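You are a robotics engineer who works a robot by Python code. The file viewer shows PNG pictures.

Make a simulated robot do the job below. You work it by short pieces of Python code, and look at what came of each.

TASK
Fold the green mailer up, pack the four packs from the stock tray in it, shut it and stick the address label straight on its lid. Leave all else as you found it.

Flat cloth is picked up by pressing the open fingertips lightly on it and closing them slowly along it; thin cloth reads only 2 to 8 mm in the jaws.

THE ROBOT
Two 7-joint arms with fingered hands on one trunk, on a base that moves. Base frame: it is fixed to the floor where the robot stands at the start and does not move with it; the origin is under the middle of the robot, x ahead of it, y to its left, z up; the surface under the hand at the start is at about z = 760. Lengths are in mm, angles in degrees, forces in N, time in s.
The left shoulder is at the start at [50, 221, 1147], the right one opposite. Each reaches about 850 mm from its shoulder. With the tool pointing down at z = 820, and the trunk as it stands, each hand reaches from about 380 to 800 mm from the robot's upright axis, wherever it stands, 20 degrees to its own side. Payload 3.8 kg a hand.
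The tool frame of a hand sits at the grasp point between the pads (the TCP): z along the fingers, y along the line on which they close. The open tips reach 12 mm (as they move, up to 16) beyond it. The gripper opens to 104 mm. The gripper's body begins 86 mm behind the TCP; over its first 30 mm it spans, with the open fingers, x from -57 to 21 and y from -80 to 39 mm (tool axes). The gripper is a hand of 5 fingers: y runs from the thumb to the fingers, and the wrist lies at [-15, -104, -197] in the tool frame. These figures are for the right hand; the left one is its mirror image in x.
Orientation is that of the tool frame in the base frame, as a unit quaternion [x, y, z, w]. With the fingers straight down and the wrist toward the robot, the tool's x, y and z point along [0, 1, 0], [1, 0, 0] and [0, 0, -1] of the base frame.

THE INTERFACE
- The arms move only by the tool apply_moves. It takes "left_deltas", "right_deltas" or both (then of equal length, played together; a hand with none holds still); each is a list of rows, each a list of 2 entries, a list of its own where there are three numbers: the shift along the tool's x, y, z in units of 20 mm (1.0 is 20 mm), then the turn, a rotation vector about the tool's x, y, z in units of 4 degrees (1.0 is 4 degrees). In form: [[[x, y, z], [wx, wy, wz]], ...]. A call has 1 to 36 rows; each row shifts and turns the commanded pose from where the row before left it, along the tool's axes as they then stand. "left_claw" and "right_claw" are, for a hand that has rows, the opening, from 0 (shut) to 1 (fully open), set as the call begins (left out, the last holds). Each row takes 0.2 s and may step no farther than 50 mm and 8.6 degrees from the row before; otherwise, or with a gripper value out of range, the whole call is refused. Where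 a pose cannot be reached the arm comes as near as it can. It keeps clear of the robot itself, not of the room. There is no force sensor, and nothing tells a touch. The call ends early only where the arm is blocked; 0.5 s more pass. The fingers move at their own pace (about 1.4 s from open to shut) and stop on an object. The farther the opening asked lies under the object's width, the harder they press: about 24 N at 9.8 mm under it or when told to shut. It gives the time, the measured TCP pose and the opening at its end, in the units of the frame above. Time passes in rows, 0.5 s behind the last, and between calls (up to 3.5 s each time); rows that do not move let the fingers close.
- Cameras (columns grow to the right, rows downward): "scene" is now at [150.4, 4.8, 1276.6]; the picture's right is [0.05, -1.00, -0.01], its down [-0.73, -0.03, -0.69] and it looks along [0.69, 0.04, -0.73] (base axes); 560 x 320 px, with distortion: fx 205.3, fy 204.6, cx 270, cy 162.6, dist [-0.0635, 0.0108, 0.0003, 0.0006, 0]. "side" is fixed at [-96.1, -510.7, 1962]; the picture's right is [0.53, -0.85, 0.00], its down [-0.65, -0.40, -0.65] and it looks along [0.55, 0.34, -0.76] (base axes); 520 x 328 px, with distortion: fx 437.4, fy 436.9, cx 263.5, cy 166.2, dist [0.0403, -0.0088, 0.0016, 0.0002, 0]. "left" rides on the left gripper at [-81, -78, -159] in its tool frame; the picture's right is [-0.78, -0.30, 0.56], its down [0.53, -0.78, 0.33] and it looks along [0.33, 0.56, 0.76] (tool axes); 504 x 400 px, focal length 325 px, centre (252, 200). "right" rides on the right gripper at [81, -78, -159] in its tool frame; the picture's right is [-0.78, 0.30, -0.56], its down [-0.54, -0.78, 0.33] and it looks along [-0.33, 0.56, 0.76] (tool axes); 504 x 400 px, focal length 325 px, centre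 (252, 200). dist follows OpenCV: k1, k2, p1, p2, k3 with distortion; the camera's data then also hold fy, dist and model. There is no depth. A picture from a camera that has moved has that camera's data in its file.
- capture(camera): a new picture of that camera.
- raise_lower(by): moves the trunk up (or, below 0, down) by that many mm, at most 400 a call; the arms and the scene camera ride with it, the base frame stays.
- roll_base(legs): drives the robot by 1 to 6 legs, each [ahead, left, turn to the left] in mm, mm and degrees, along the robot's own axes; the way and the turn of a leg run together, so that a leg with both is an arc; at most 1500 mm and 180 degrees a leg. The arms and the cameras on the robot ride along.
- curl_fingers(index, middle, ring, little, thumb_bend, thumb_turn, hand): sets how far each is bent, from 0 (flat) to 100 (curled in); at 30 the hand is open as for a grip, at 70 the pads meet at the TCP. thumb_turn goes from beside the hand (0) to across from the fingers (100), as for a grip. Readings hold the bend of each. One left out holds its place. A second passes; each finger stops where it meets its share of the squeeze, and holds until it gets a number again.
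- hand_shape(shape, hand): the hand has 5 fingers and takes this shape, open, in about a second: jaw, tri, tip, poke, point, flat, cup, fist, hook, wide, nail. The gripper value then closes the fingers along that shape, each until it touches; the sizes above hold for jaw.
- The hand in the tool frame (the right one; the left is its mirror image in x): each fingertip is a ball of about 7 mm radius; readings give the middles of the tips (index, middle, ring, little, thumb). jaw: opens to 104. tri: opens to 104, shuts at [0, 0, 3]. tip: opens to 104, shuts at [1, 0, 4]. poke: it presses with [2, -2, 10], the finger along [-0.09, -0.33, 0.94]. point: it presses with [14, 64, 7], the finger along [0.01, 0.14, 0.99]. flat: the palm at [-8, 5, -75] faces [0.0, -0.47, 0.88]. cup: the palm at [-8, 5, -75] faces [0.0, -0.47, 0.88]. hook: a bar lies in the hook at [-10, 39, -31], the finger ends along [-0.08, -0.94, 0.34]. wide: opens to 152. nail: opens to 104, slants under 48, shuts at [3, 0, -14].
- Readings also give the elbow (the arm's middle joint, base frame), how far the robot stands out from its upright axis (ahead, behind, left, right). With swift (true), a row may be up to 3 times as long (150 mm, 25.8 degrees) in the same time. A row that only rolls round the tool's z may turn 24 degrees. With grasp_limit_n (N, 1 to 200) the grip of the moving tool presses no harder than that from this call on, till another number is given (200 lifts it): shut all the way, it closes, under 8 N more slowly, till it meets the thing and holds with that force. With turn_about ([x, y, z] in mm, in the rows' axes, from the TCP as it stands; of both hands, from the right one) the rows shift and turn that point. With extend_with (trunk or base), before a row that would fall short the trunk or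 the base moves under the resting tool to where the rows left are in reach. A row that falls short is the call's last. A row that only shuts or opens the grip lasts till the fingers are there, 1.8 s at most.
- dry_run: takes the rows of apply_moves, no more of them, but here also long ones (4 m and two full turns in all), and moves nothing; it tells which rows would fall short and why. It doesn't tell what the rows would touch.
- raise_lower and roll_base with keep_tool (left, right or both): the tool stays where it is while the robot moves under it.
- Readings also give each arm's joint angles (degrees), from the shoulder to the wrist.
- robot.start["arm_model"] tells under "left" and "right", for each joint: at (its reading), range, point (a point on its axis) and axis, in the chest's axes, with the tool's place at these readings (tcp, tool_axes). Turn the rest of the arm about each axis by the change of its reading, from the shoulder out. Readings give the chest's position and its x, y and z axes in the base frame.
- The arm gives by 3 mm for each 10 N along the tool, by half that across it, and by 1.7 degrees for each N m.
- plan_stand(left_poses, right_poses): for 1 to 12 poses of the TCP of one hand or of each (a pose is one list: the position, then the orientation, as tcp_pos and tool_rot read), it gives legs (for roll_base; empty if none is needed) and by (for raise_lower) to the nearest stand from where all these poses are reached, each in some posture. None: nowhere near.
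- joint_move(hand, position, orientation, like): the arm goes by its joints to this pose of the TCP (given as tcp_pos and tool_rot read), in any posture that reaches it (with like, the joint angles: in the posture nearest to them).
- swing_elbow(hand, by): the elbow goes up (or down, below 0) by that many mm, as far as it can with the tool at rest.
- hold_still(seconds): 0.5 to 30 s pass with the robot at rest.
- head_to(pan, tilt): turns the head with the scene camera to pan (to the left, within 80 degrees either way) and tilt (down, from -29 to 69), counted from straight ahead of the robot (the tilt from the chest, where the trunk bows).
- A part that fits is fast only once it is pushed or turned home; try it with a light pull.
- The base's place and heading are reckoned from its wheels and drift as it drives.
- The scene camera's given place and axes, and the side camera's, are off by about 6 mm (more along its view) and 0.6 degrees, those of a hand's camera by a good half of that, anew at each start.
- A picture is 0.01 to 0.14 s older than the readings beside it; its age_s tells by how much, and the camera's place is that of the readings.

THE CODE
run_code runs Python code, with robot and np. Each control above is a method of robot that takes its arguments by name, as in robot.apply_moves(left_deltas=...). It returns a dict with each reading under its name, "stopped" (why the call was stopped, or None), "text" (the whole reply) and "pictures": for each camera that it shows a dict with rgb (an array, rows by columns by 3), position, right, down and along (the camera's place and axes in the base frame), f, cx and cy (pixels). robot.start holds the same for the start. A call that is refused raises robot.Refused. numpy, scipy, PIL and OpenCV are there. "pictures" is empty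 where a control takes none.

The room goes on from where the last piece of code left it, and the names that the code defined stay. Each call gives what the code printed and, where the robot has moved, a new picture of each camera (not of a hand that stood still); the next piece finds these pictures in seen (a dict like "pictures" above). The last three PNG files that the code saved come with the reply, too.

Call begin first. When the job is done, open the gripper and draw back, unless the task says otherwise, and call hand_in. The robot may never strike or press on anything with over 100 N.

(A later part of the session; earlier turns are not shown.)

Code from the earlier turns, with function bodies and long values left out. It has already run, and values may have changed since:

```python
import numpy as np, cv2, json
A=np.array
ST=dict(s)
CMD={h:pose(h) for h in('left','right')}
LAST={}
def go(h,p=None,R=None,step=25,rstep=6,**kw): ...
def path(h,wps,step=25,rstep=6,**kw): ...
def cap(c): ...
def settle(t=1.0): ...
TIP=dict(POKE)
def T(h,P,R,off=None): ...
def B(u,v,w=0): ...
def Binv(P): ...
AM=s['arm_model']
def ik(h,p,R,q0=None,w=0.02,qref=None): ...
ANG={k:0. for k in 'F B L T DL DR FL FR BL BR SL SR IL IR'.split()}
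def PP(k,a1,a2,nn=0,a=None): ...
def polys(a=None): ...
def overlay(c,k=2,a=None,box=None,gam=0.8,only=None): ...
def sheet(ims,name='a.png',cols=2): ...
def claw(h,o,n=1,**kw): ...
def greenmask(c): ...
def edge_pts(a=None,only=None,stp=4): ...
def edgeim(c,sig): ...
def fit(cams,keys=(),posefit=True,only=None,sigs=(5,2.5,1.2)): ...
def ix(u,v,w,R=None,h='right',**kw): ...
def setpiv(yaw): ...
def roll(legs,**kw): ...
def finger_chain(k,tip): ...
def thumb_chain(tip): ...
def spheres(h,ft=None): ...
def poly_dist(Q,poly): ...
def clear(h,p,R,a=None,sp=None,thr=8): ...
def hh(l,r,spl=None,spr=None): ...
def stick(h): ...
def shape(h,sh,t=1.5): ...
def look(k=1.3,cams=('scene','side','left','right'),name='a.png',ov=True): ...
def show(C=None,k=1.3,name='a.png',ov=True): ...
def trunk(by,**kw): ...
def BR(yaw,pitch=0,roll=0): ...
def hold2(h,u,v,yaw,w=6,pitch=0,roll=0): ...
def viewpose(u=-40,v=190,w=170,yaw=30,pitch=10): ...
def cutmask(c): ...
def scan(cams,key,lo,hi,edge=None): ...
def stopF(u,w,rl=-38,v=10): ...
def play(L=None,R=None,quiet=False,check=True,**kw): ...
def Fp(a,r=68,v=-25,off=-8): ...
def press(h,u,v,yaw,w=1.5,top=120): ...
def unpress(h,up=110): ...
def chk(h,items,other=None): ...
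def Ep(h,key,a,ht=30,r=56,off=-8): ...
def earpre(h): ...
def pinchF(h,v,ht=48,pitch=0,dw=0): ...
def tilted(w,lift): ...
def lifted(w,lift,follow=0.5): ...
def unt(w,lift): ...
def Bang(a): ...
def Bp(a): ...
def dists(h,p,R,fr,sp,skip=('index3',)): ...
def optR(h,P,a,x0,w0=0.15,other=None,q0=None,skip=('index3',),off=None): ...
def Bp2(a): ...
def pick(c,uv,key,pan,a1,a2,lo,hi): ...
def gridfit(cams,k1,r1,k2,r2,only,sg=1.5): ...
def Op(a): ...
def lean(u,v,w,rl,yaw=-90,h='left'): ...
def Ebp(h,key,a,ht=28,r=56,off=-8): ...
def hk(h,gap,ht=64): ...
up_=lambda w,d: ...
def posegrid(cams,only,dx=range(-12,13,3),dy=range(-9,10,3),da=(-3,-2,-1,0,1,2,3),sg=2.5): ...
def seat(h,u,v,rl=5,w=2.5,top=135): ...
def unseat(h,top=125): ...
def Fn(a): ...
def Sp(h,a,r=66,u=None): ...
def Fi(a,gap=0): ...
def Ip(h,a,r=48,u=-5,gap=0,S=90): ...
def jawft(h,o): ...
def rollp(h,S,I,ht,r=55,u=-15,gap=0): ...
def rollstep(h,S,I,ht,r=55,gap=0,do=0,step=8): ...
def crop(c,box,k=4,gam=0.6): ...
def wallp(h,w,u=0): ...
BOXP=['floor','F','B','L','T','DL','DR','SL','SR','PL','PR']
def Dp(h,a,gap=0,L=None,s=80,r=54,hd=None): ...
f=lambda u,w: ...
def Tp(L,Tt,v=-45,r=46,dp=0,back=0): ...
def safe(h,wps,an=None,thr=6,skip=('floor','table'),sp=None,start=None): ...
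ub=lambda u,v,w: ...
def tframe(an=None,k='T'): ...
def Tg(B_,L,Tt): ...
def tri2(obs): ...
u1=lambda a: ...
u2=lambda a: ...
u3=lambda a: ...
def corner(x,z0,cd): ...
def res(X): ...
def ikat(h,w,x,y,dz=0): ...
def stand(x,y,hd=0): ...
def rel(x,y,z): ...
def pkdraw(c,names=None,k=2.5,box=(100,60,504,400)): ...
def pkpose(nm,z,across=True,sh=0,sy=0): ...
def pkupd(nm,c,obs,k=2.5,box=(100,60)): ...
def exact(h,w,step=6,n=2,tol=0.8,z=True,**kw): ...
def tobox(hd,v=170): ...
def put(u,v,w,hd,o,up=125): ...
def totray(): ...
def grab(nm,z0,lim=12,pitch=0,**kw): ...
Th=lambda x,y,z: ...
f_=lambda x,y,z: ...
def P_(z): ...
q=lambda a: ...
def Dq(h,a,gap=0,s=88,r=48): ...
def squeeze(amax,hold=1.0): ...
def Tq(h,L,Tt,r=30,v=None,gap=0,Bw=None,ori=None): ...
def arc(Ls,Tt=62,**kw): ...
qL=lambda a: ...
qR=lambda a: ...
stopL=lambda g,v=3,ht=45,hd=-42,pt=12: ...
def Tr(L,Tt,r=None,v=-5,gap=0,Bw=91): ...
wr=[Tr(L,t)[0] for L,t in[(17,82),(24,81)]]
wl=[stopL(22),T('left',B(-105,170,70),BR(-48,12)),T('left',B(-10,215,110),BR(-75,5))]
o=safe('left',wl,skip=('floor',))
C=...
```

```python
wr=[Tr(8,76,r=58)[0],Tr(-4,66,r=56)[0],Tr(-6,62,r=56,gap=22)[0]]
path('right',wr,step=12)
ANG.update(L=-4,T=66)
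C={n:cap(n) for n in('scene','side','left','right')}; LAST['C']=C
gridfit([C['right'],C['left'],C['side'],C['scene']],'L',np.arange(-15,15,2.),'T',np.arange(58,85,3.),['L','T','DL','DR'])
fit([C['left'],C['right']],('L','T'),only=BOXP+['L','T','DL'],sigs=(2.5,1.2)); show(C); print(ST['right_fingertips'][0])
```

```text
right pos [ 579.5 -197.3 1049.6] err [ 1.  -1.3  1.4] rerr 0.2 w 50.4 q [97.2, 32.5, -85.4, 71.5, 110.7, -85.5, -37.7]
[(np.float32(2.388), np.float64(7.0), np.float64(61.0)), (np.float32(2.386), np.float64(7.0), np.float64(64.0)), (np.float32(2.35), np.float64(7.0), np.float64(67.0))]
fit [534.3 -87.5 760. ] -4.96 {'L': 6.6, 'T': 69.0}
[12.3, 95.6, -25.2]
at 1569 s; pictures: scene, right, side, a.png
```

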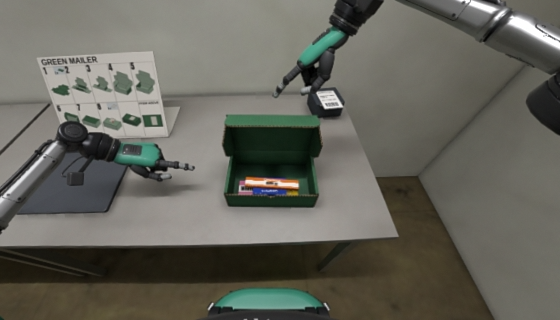

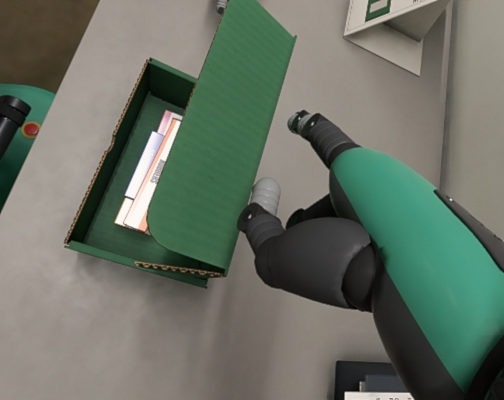

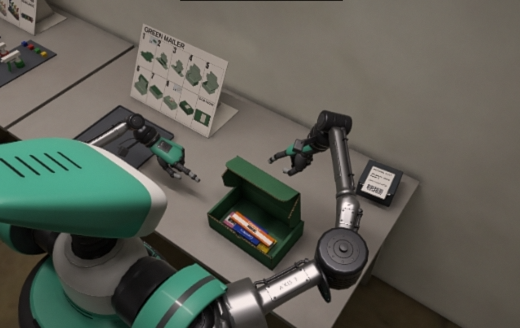

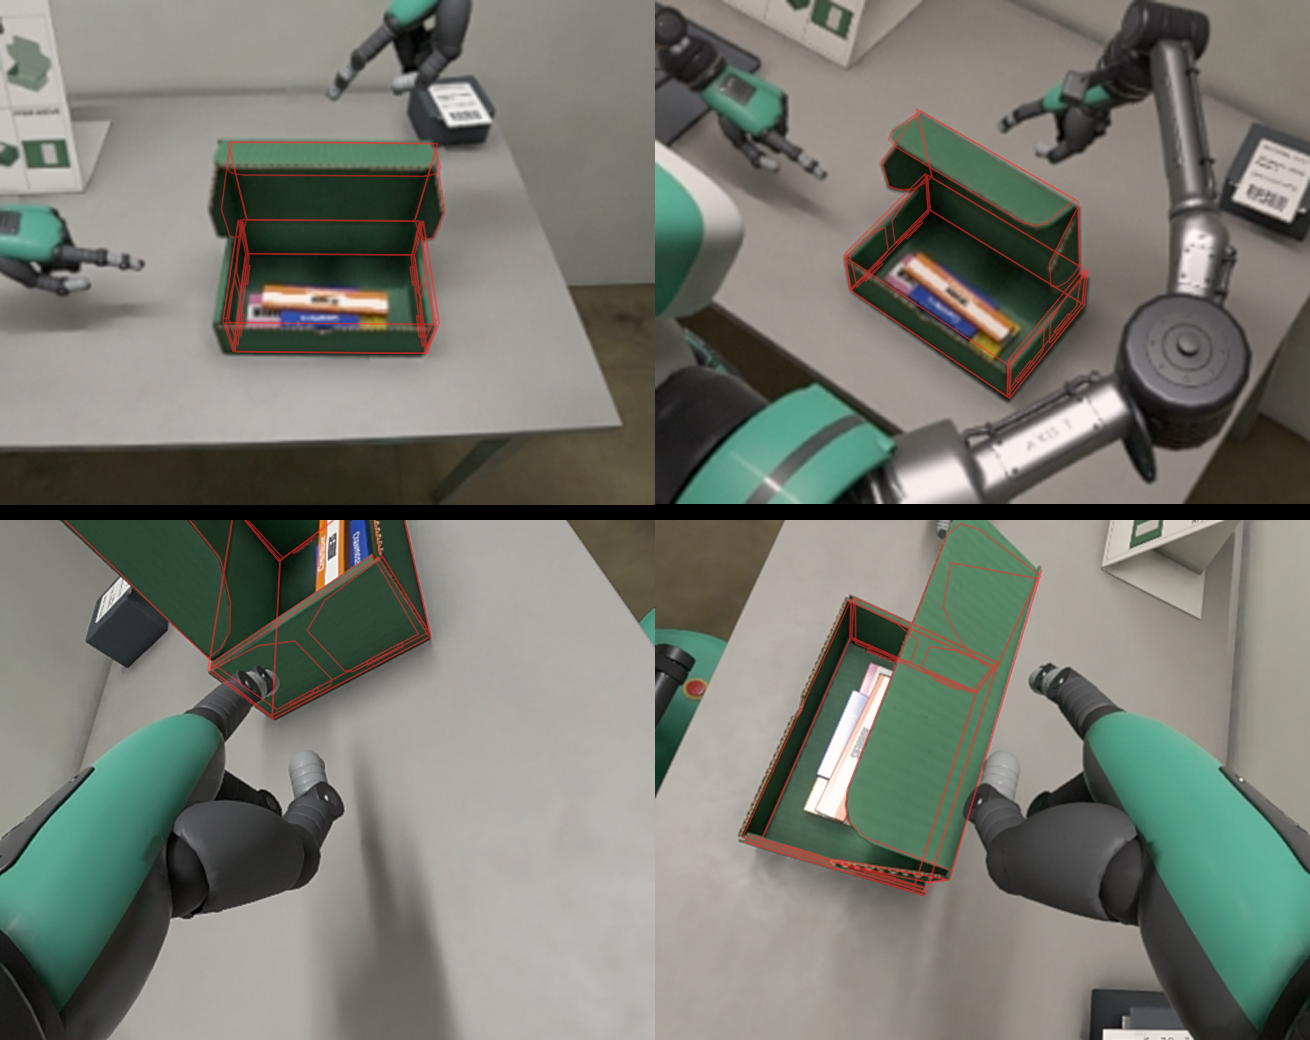

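```python
go('right',CMD['right'][0]+A([-20,0,45]),CMD['right'][1],quiet=True)
go('left',CMD['left'][0]+A([0,30,50]),CMD['left'][1],quiet=True)
shape('right','tip'); claw('right',0,n=1); shape('left','tri'); claw('left',0,n=1); settle(1.5)
print(ST['right_fingertips'],ST['left_fingertips'])
print({k:v for k,v in ST.items() if 'chest' in k or 'robot' in k})
```

```text
right tip [[0.8, 57.8, 2.7], [-9.4, -3.6, -47.2], [-25.3, -6.3, -56.1], [-37.2, -7.8, -62.2], [0.7, -59.9, 3.1]]
left tri [[-7.7, 55.4, 3.9], [7.6, 58.6, 4.2], [25.1, -7.6, -54.7], [36.4, -8.9, -61.6], [0.1, -59.9, 1.6]]
[[1.6, 2.3, 3.6], [-8.7, -1.4, -59.6], [-24.9, -3.3, -66.2], [-37.3, -4.8, -71.1], [-3.3, -3.7, 1.8]] [[-8.8, 42.1, 4.4], [9.5, 4.2, 4.2], [23.7, -7.3, -56.4], [36.6, -9.1, -61.7], [-1.6, -5.8, 3.0]]
{'robot x, y, heading': [69.4, -38.7, -4.3], 'chest position': [55.5, -40.4, 1218.6], 'chest axes': [[0.9942, -0.078, -0.0747], [0.0782, 0.9969, -0.0001], [0.0745, -0.0058, 0.9972]]}
at 1587 s; pictures: scene, right, left, side
```

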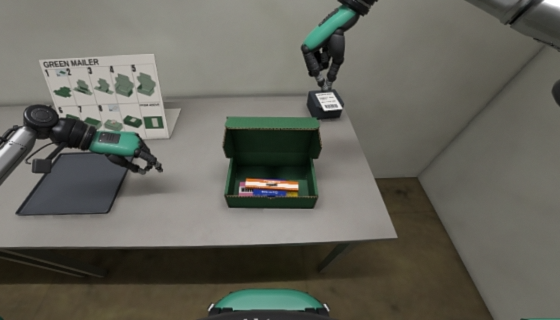

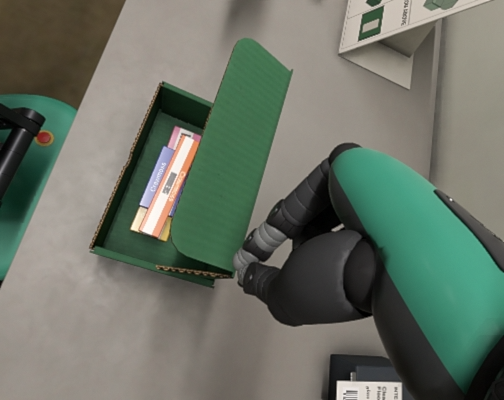

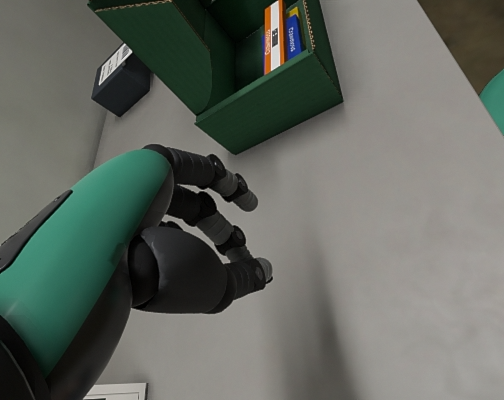

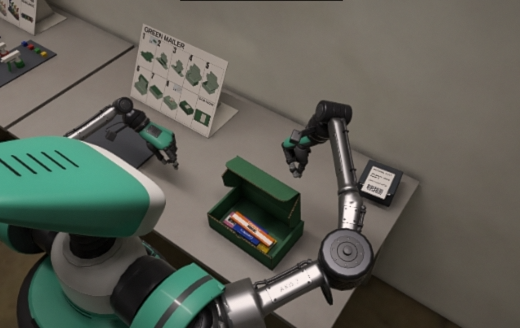

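```python
claw('left',0.6,n=1); claw('left',0,n=1); settle(1.5)
print(ST['right_fingertips'],ST['left_fingertips'])
ft=A(ST['right_fingertips']); TIP['right']=ft[0].copy()
def Tr(L,Tt,r=25,v=0,gap=0,Bw=91):
    an={'B':Bw,'L':L,'T':Tt}; al=Bw-90+L+Tt
    return T('right',PP('T',v,r,-8-gap,an),BR(np.interp(al,[70,130,168],[45,40,35]),np.interp(al,[70,110,168],[-5,15,42]),np.interp(al,[70,110,168],[-5,-18,-25]))),an
chk('right',[((L,t),)+Tr(L,t) for L,t in [(7,66),(20,74),(35,74),(50,72),(70,70)]]+[((L,t),)+Tr(L,t,r=38) for L,t in[(50,70),(54,95),(56,103),(63,102),(69,100)]])
```

```text
[[1.6, 2.3, 3.6], [-8.7, -1.4, -59.6], [-24.9, -3.3, -66.2], [-37.3, -4.8, -71.1], [-3.3, -3.7, 1.8]] [[-6.6, 3.4, 4.4], [8.8, 1.1, 1.9], [24.6, -4.7, -65.4], [36.6, -6.8, -69.8], [0.4, -2.1, 1.5]]
(7, 66) {'T': ('index3', -0.0)} (306, 'middle1', 'index1')  [ 88  35 -84 104  66 -65  26] 
(20, 74) {'T': ('index3', 0.0)} (294, 'index1', 'index1')  [ 82  42 -86 121  43 -63  40] 
(35, 74) {'T': ('index3', 0.0)} (287, 'index1', 'index1')  [ 75  46 -89 131  21 -64  49] 
(50, 72) {'T': ('index3', -0.0)} (289, 'index1', 'index1')  [ 66  48 -94 135   1 -63  55] 
(70, 70) {'T': ('index3', 0.0)} (299, 'index1', 'index1')  [  55   49 -101  131  -28  -59   66] 
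(50, 70) {'T': ('index3', -0.0)} (289, 'index1', 'index1')  [ 66  48 -95 136   0 -64  56] 
(54, 95) {'T': ('index3', 0.0)} (298, 'index1', 'index1')  [  57   50 -100  132  -30  -58   67] 
(56, 103) {'T': ('index3', -0.0)} (301, 'index1', 'index1')  [  54   50 -101  129  -40  -57   72] 
(63, 102) {'T': ('index3', -0.0)} (306, 'index1', 'index1')  [  51   49 -103  126  -49  -57   77] 
(69, 100) {'F': ('thumb3', 7.0), 'T': ('index3', -0.0)} (309, 'index1', 'index1') {} [  50   48 -104  123  -53  -57   80]
at 1594 s; pictures: scene, left, side
```

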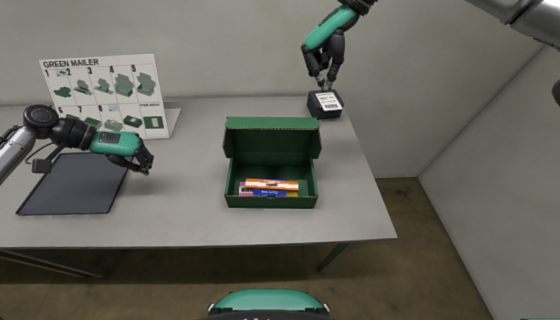

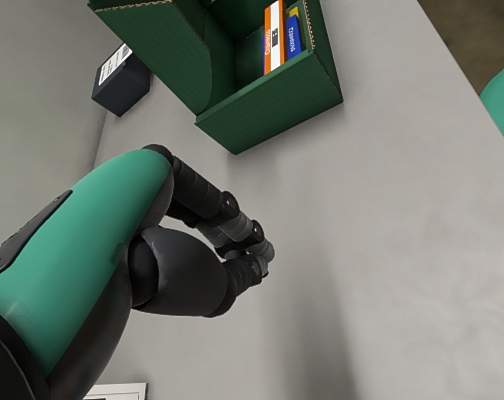

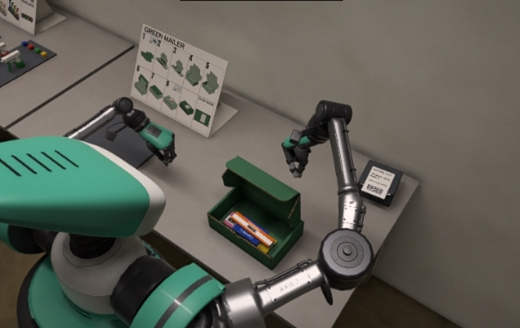

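```python
wv=(B(-30,260,150),BR(-68,22)); safe('left',[wv]); go('left',*wv,step=20)
wr=[Tr(7,66,gap=50)[0],Tr(7,66,gap=8)[0]]
o=safe('right',wr,thr=5)
if not o:
    path('right',wr,step=15)
    C={n:cap(n) for n in('scene','side','left','right')}; LAST['C']=C
    fit([C['left'],C['right']],('L','T'),only=BOXP+['L','T','DL'],sigs=(2.5,1.2)); show(C); print(ST['right_fingertips'][0])
```

```text
left path clearance {} hands 354
left pos [527.  172.8 911.7] err [ 0.1 -1.3  1.7] rerr 0.4 w 0.0 q [6.1, 49.6, -0.8, 101.2, 102.1, -68.8, -65.5]
right path clearance {} hands 247
right pos [ 574.2  -92.5 1017.9] err [2.7 0.6 1. ] rerr 0.4 w 0.0 q [101.2, 35.2, -95.8, 102.9, 74.5, -58.4, 27.5]
fit [535.2 -85.5 760. ] -4.98 {'L': 6.9, 'T': 63.6}
[1.6, 2.3, 3.6]
at 1598 s; pictures: scene, right, left, side, a.png
```

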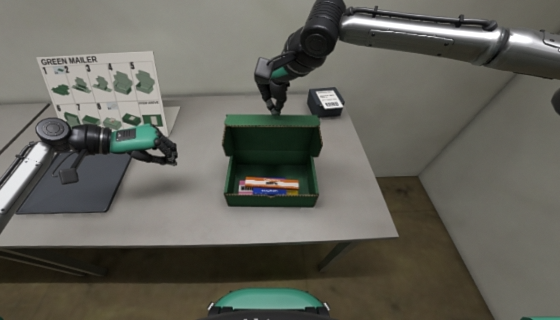

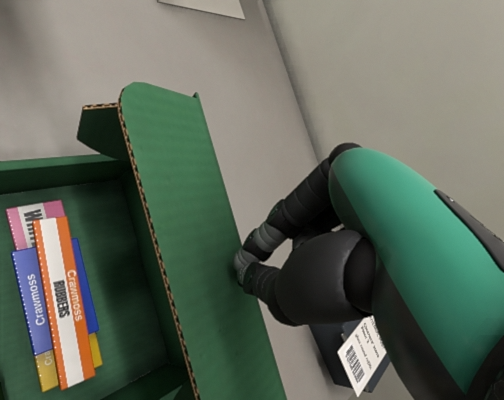

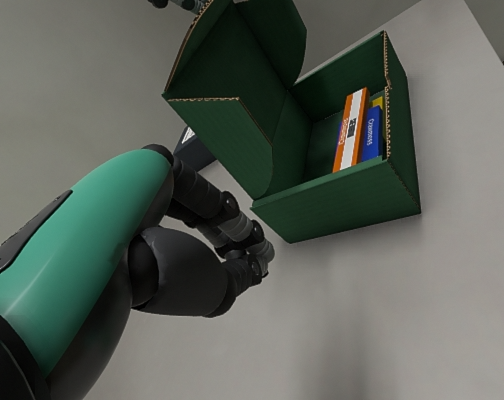

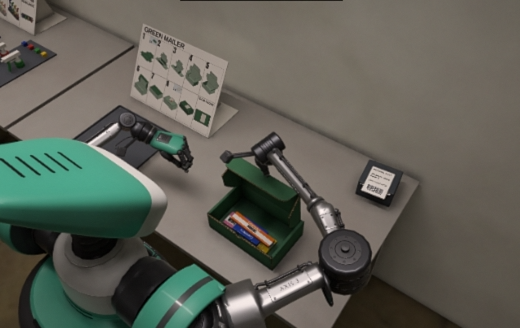

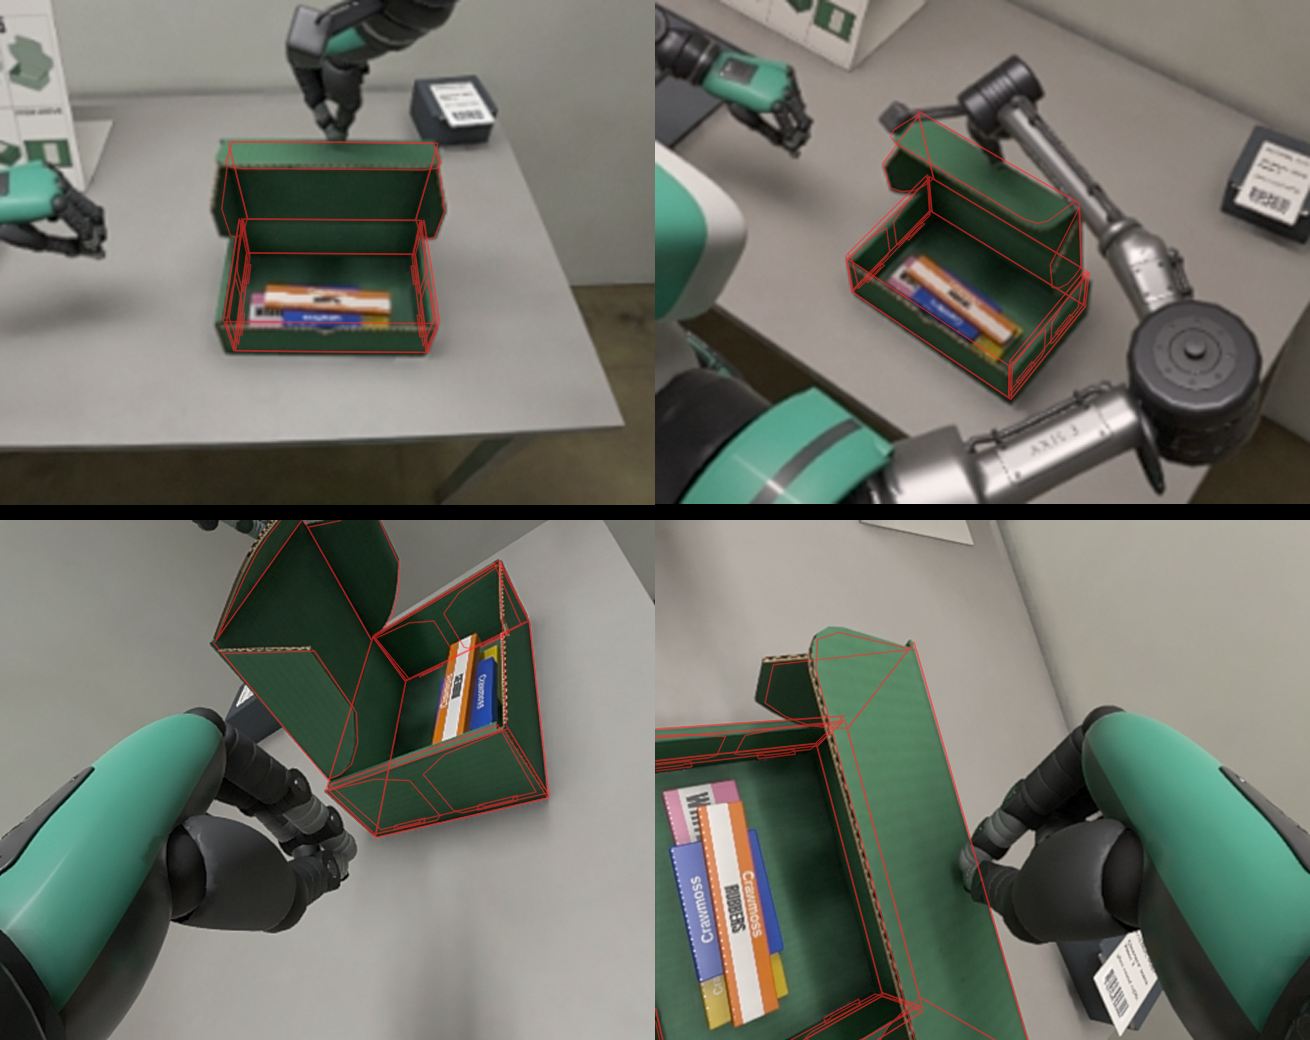

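```python
wr=[Tr(7,64,r=31,gap=5)[0]]+[Tr(L,t,r=30)[0] for L,t in[(7,65),(13,72),(20,74),(27,74),(33,73)]]
path('right',wr,step=6)
ANG.update(L=33,T=72)
C={n:cap(n) for n in('scene','side','left','right')}; LAST['C']=C
fit([C['left'],C['right']],('L','T'),only=BOXP+['L','T','DL'],sigs=(4,2.5,1.2)); show(C); print(ST['right_fingertips'][0])
```

```text
right pos [496.4 -84.8 971.2] err [ 0.6 -0.2  2.9] rerr 0.3 w 0.0 q [92.7, 44.1, -103.2, 131.2, 27.1, -60.3, 58.0]
fit [535.1 -85.9 760. ] -5.08 {'L': 31.5, 'T': 82.8}
[1.5, 0.7, 3.9]
at 1602 s; pictures: scene, right, side, a.png
```

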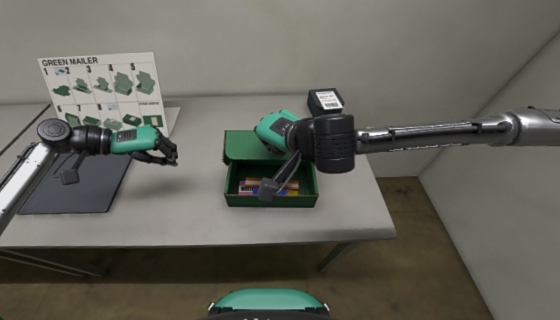

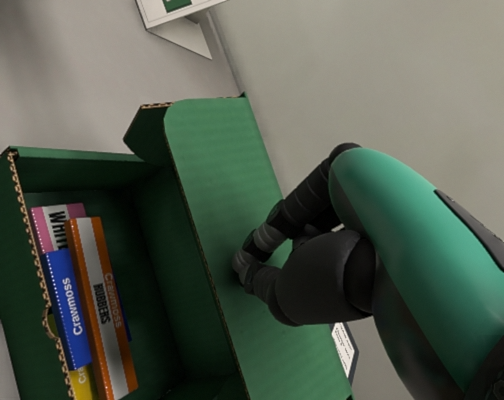

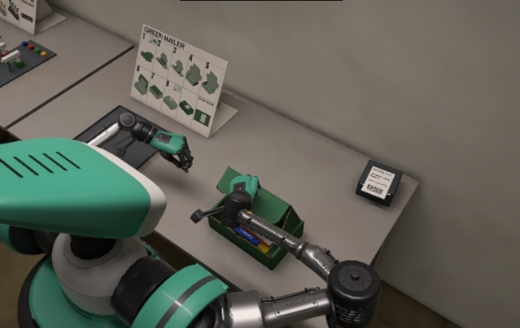

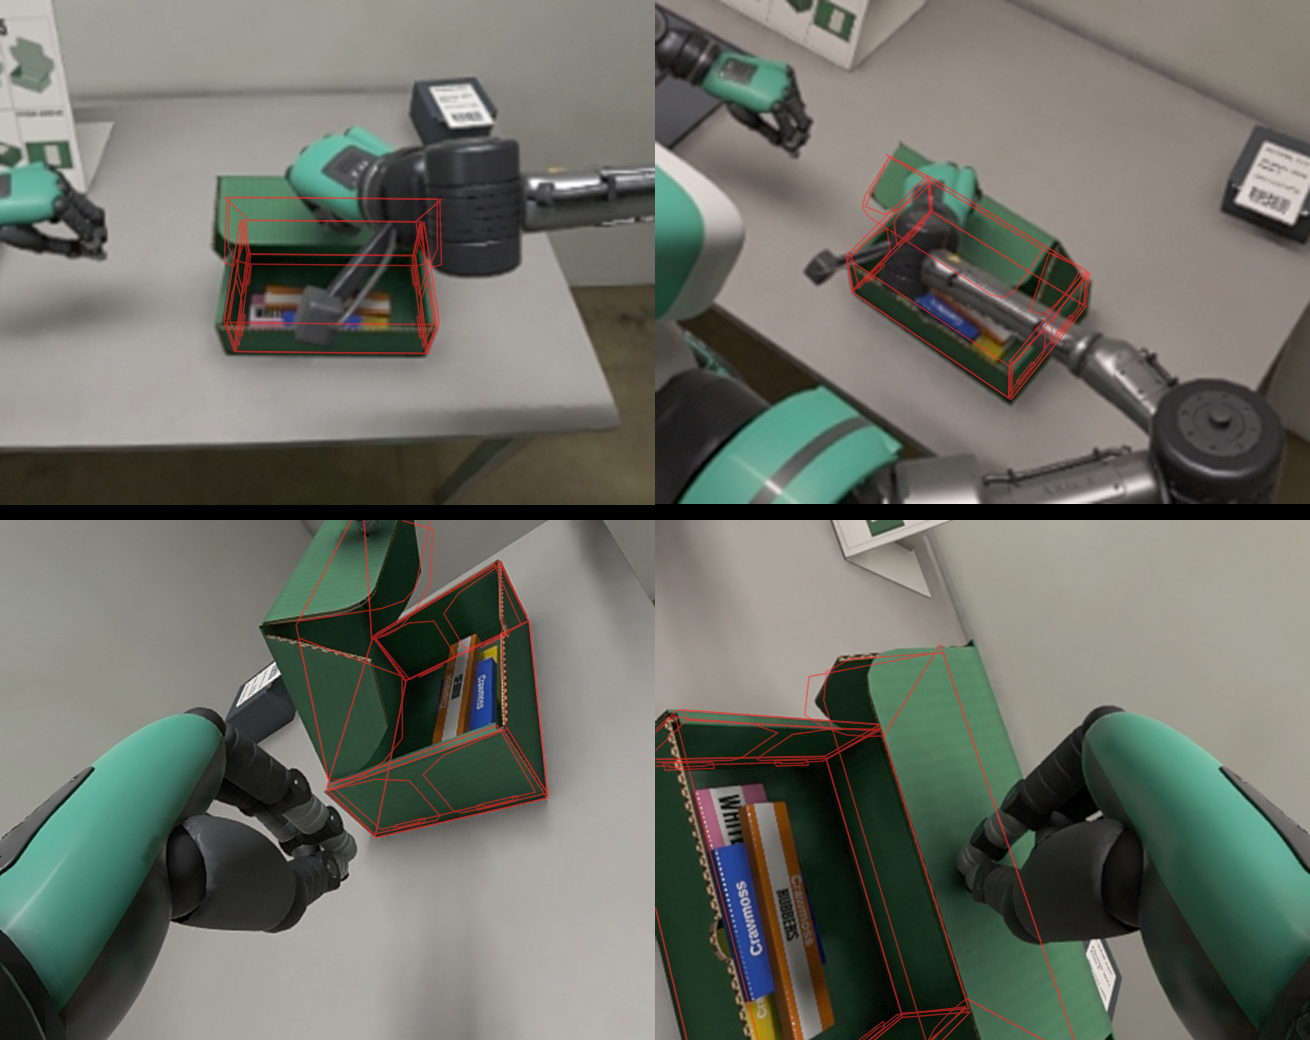

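```python
ANG.update(L=23,T=85)
fit([C['left'],C['right']],('L','T','DL','DR'),posefit=False,only=['L','T','DL','DR'],sigs=(2.5,1.2))
sheet([crop(C['left'],(230,120,340,230),7,0.5),crop(C['right'],(100,90,220,200),7,0.5),crop(C['side'],(240,195,310,260),11,0.5),crop(C['left'],(270,0,360,100),7,0.5)])
```

```text
fit [535.1 -85.9 760. ] -5.08 {'L': 22.0, 'T': 95.8, 'DL': 89.3, 'DR': 85.4}
at 1602 s; pictures: a.png
```

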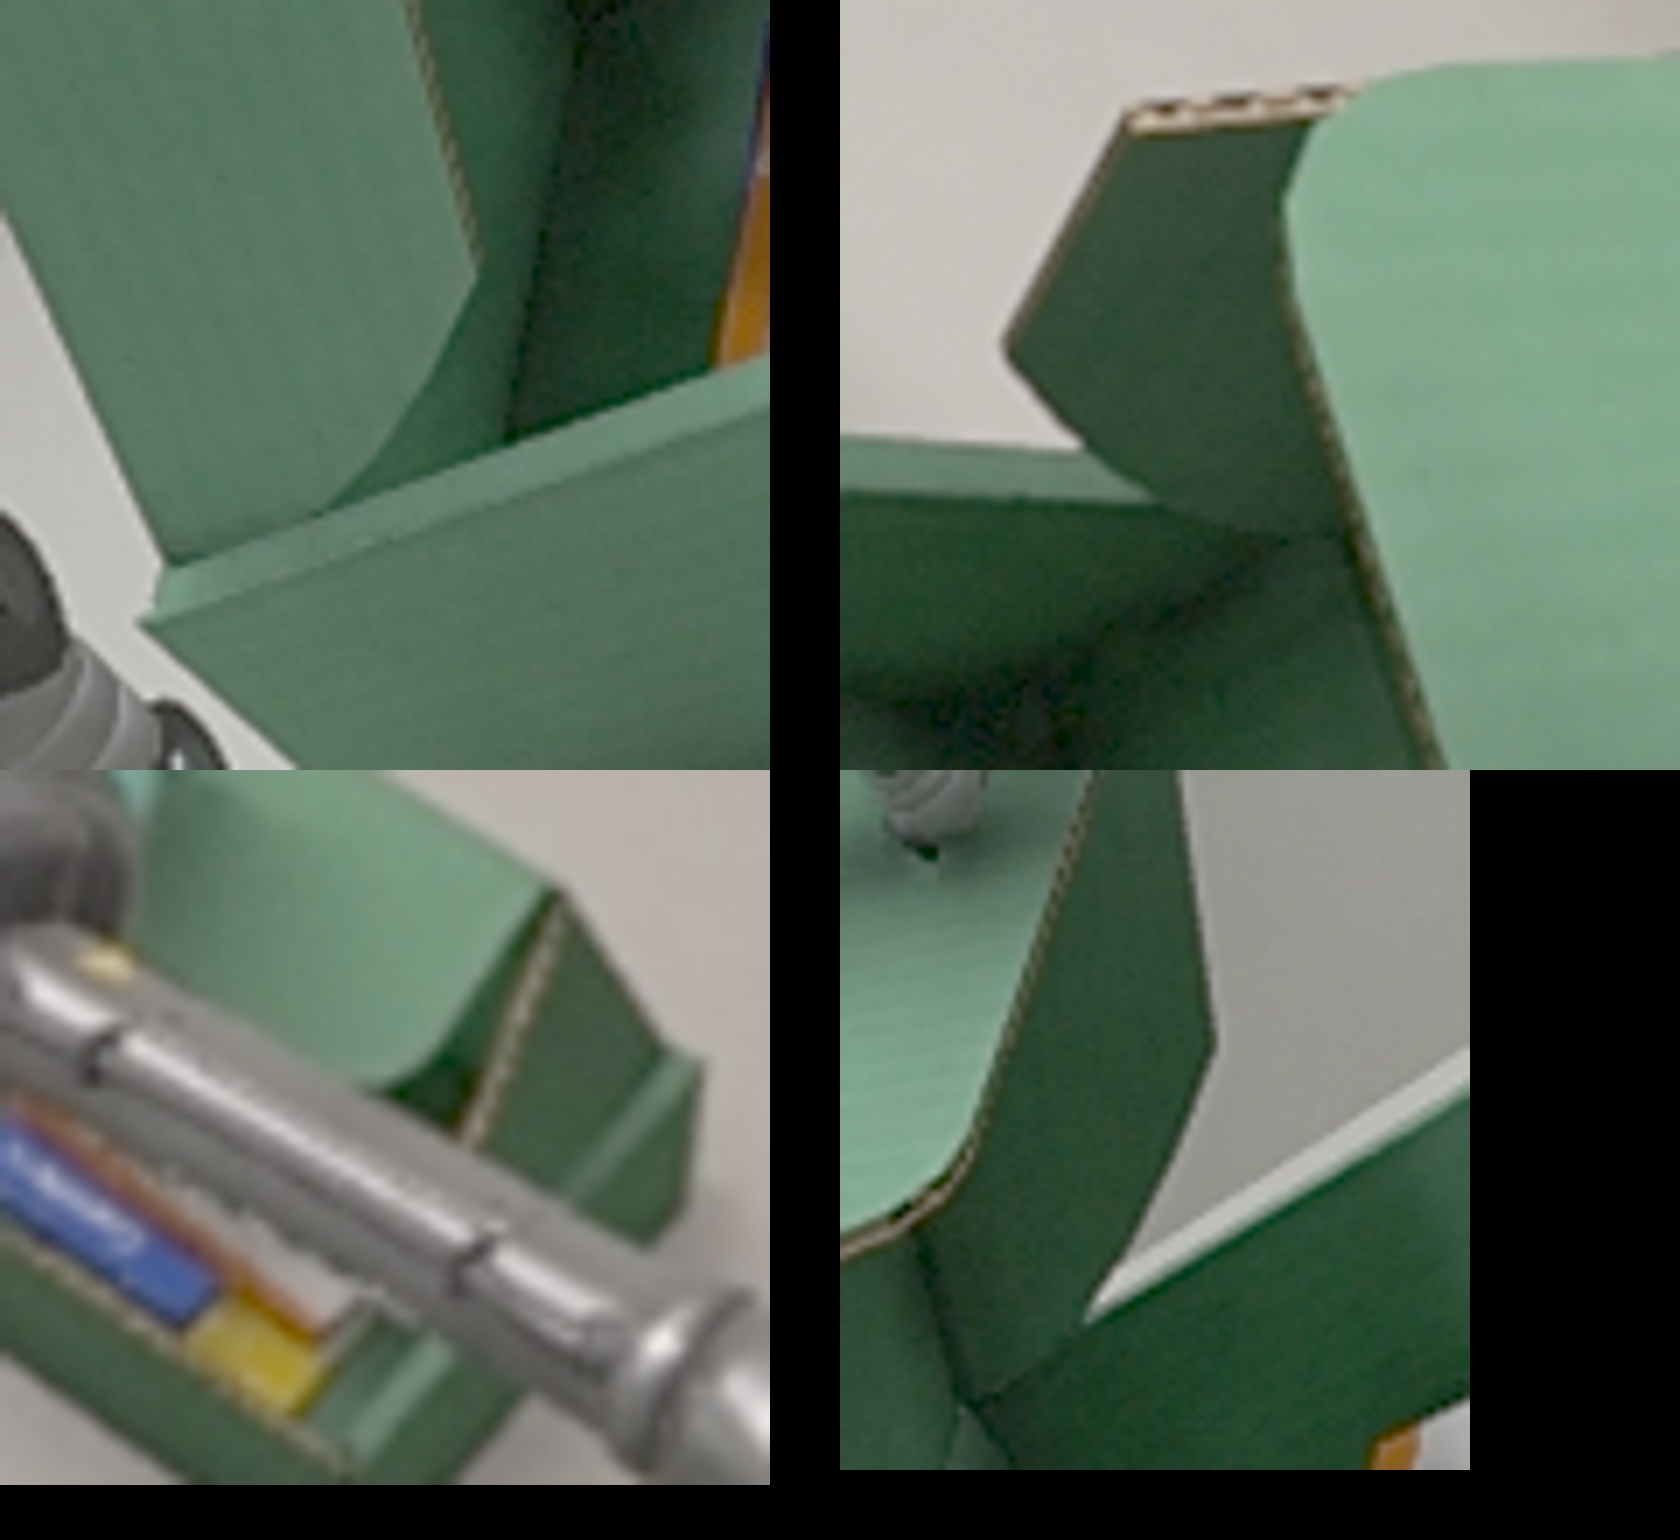

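```python
p,R=CMD['right']
path('right',[(p+ub(-4,0,18),R),(p+ub(0,0,42),R),(p+ub(15,0,75),R)],step=12)
ANG.update(L=12,T=68)
C={n:cap(n) for n in('scene','side','left','right')}; LAST['C']=C
gridfit([C['right'],C['left']],'L',np.arange(4,26,2.),'T',np.arange(58,85,3.),['L','T','DL','DR'])
fit([C['left'],C['right']],('L','T'),only=BOXP+['L','T','DL'],sigs=(2.5,1.2)); show(C); print(ST['right_fingertips'][0])
```

```text
right pos [ 512.1  -84.6 1044. ] err [1.3 1.3 0.7] rerr 0.3 w 0.0 q [100.9, 44.7, -96.8, 130.0, 42.9, -61.3, 51.0]
[(np.float32(1.246), np.float64(6.0), np.float64(67.0)), (np.float32(1.235), np.float64(6.0), np.float64(70.0)), (np.float32(1.2), np.float64(8.0), np.float64(64.0))]
fit [534.9 -85.2 760. ] -5.07 {'L': 6.8, 'T': 65.8}
[3.7, -8.4, -0.6]
at 1604 s; pictures: scene, right, side, a.png
```

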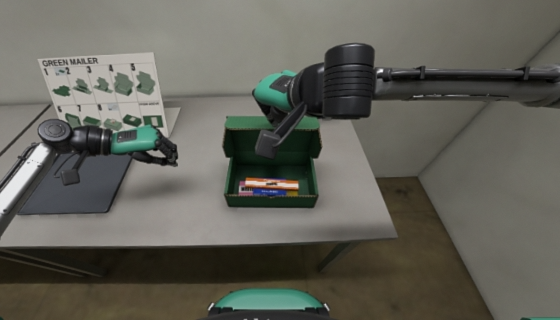

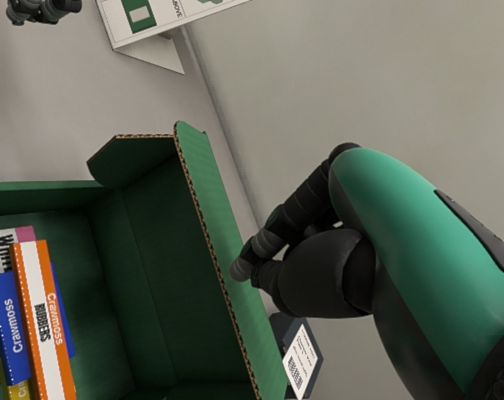

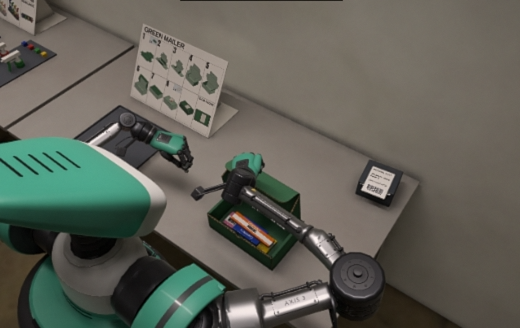

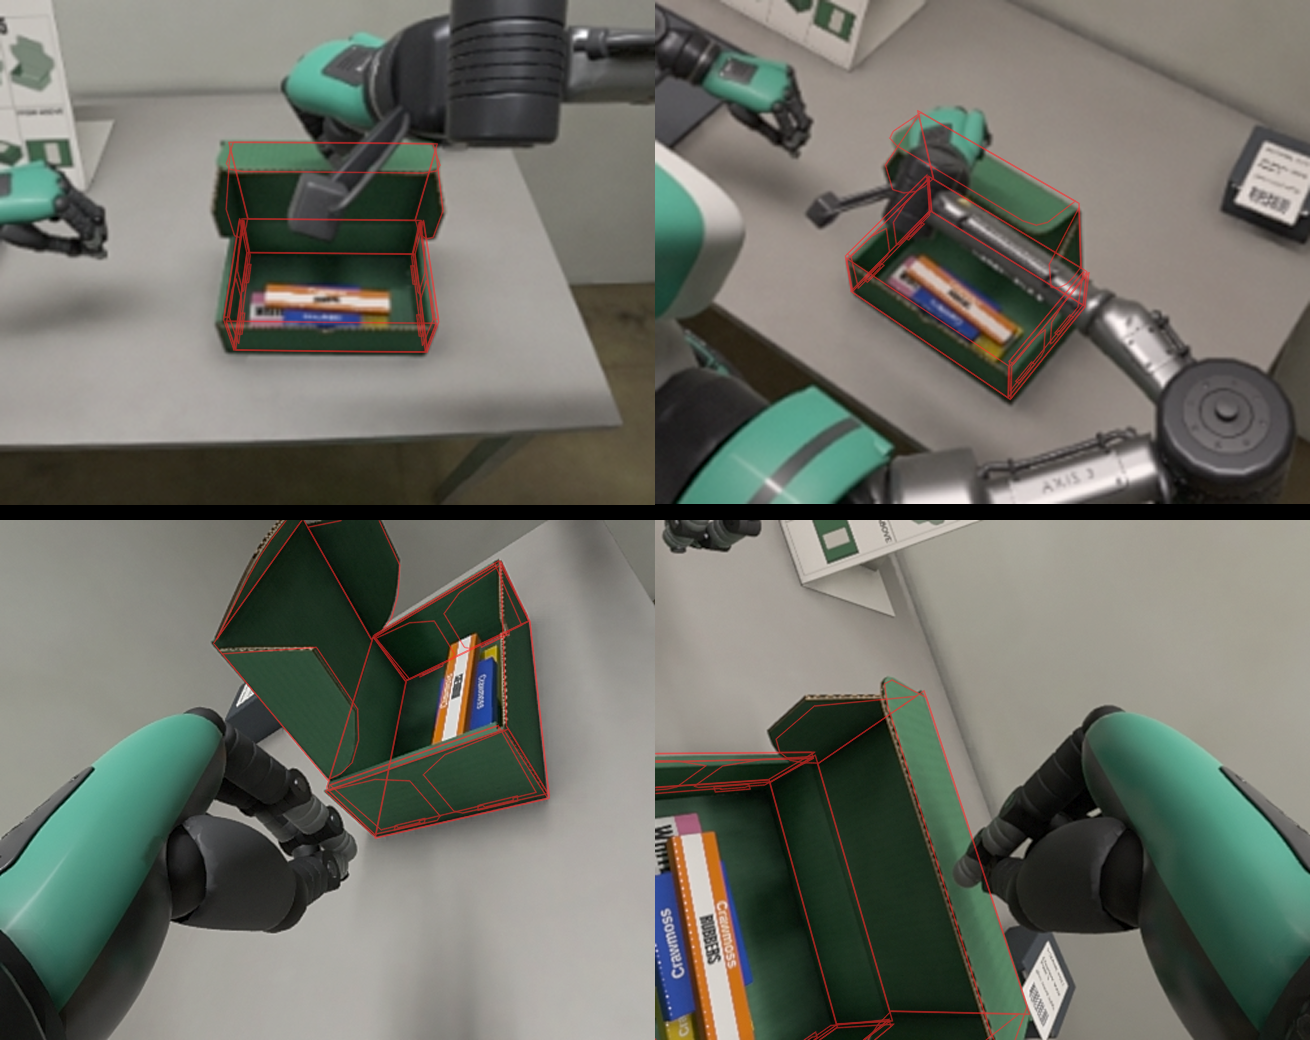

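```python
go('right',CMD['right'][0]+A([0,0,30]),CMD['right'][1],quiet=True)
shape('right','jaw'); claw('right',0.7,n=1); settle(1)
ft=A(ST['right_fingertips']); print(ft); TH=ft[4].copy()
def Tr(L,Tt,r=30,v=0,gap=0,Bw=91):
    an={'B':Bw,'L':L,'T':Tt}; al=Bw-90+L+Tt
    return T('right',PP('T',v,r,-9-gap,an),BR(np.interp(al,[70,130,168],[25,20,15]),np.interp(al,[70,110,168],[-32,-15,22]),np.interp(al,[70,110,168],[0,-10,-18])),TH),an
sp=spheres('right'); keep=[i for i,n in enumerate(sp[2]) if n not in('thumb3',)]
sp2=(sp[0][keep],sp[1][keep],[sp[2][i] for i in keep]); q_=None
for L,t,r in [(7,66,28),(20,74,28),(35,74,28),(50,72,28),(70,70,28),(50,70,38),(54,95,38),(56,103,38),(63,102,38),(69,100,38)]:
    w,an=Tr(L,t,r); q_,e=ik('right',*w,q0=q_)
    print(L,t,clear('right',*w,an,sp,8),clear('right',*w,an,sp2,15),q_.round().astype(int),round(e,1))
```

```text
right jaw [[6.1, 59.0, 3.0], [-10.5, 58.8, 4.3], [-27.8, 58.7, 0.5], [-42.4, 56.6, -19.3], [-0.2, -60.0, 2.2]]
[[  6.1  42.3   3.7]
 [-11.2  44.5   4. ]
 [-27.6  44.6   0.4]
 [-41.7  46.8 -13.5]
 [  0.3 -44.    3.4]]
7 66 {'T': ('thumb3', -0.0)} {} [ 92   8 -87  59  83 -86  27] 0.0
20 74 {'T': ('thumb3', -0.0)} {} [ 92  17 -89  83  72 -83  44] 0.0
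35 74 {'T': ('thumb3', 0.0)} {} [ 91  21 -93  98  62 -82  56] 0.0
50 72 {'T': ('thumb3', -0.0)} {'L': ('index3', 9.0)} [ 88  24 -97 109  49 -81  67] 0.0
70 70 {'L': ('index3', -0.5), 'T': ('thumb3', -0.0)} {'L': ('index3', -0.5)} [  83   25 -106  116   27  -83   80] 0.0
50 70 {'L': ('index3', -1.3), 'T': ('thumb3', 0.0)} {'L': ('index3', -1.3)} [ 86  24 -96 110  49 -83  67] 0.0
54 95 {'T': ('thumb3', 0.0)} {'L': ('index3', 9.1), 'T': ('thumb2', 14.8)} [  84   26 -104  118   23  -85   80] 0.0
56 103 {'T': ('thumb3', -0.0)} {'L': ('index3', 12.8), 'T': ('thumb2', 13.9)} [  83   25 -107  120   14  -87   84] 0.0
63 102 {'T': ('thumb3', 0.0)} {'L': ('index3', 9.8), 'T': ('thumb2', 13.4)} [  81   24 -111  120    7  -88   87] 0.0
69 100 {'F': ('thumb3', 7.5), 'L': ('index3', 5.1), 'T': ('thumb3', 0.0)} {'L': ('index3', 5.1), 'T': ('thumb2', 12.7)} [  79   23 -113  118    3  -89   89] 0.0
at 1612 s; pictures: scene, right, side
```

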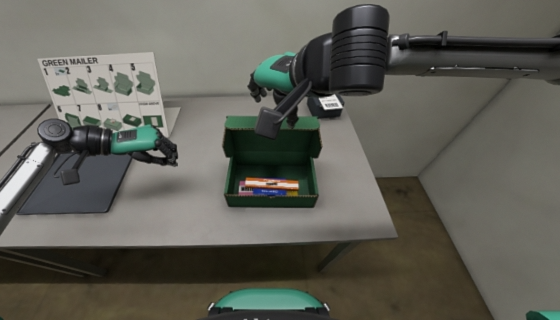

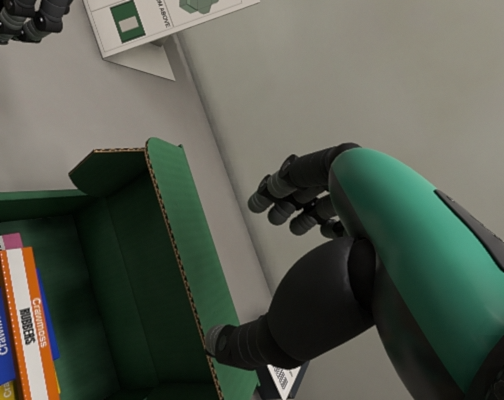

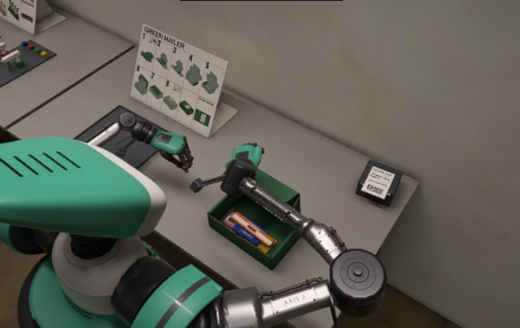

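```python
print(AM['right']['range'])
wr=[Tr(7,66,r=27,gap=45)[0],Tr(7,66,r=27,gap=6)[0]]
o=safe('right',wr,thr=5)
if not o:
    path('right',wr,step=15)
    wr=[Tr(L,t,r=26)[0] for L,t in[(7,66),(13,72),(20,74),(26,74),(32,73)]]
    path('right',wr,step=6); print(ST['right_fingertips'][4])
    ANG.update(L=28,T=75)
    C={n:cap(n) for n in('scene','side','left','right')}; LAST['C']=C
    gridfit([C['right'],C['left']],'L',np.arange(16,38,2.),'T',np.arange(64,100,3.),['L','T','DL','DR'])
    fit([C['left'],C['right']],('L','T'),only=BOXP+['L','T','DL'],sigs=(2.5,1.2)); show(C)
```

```text
[[-66.0, 170.0], [-23.0, 147.0], [-147.0, 147.0], [2.0, 144.0], [-164.0, 164.0], [-115.0, 115.0], [-172.0, 172.0]]
right path clearance {} hands 226
right pos [610.5 -75.7 995.7] err [ 2.1 -0.1  2.3] rerr 0.2 w 73.7 q [98.0, 7.5, -94.7, 57.4, 91.5, -82.7, 25.9]
right pos [548.  -72.6 962.8] err [ 2.9 -1.1  2.9] rerr 0.2 w 74.3 q [100.8, 19.9, -101.7, 94.2, 73.4, -74.9, 54.9]
[0.1, -45.0, 3.1]
[(np.float32(1.104), np.float64(24.0), np.float64(82.0)), (np.float32(1.094), np.float64(24.0), np.float64(79.0)), (np.float32(1.086), np.float64(24.0), np.float64(70.0))]
fit [535.4 -84.7 760. ] -4.93 {'L': 24.1, 'T': 81.7}
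at 1618 s; pictures: scene, right, side, a.png
```

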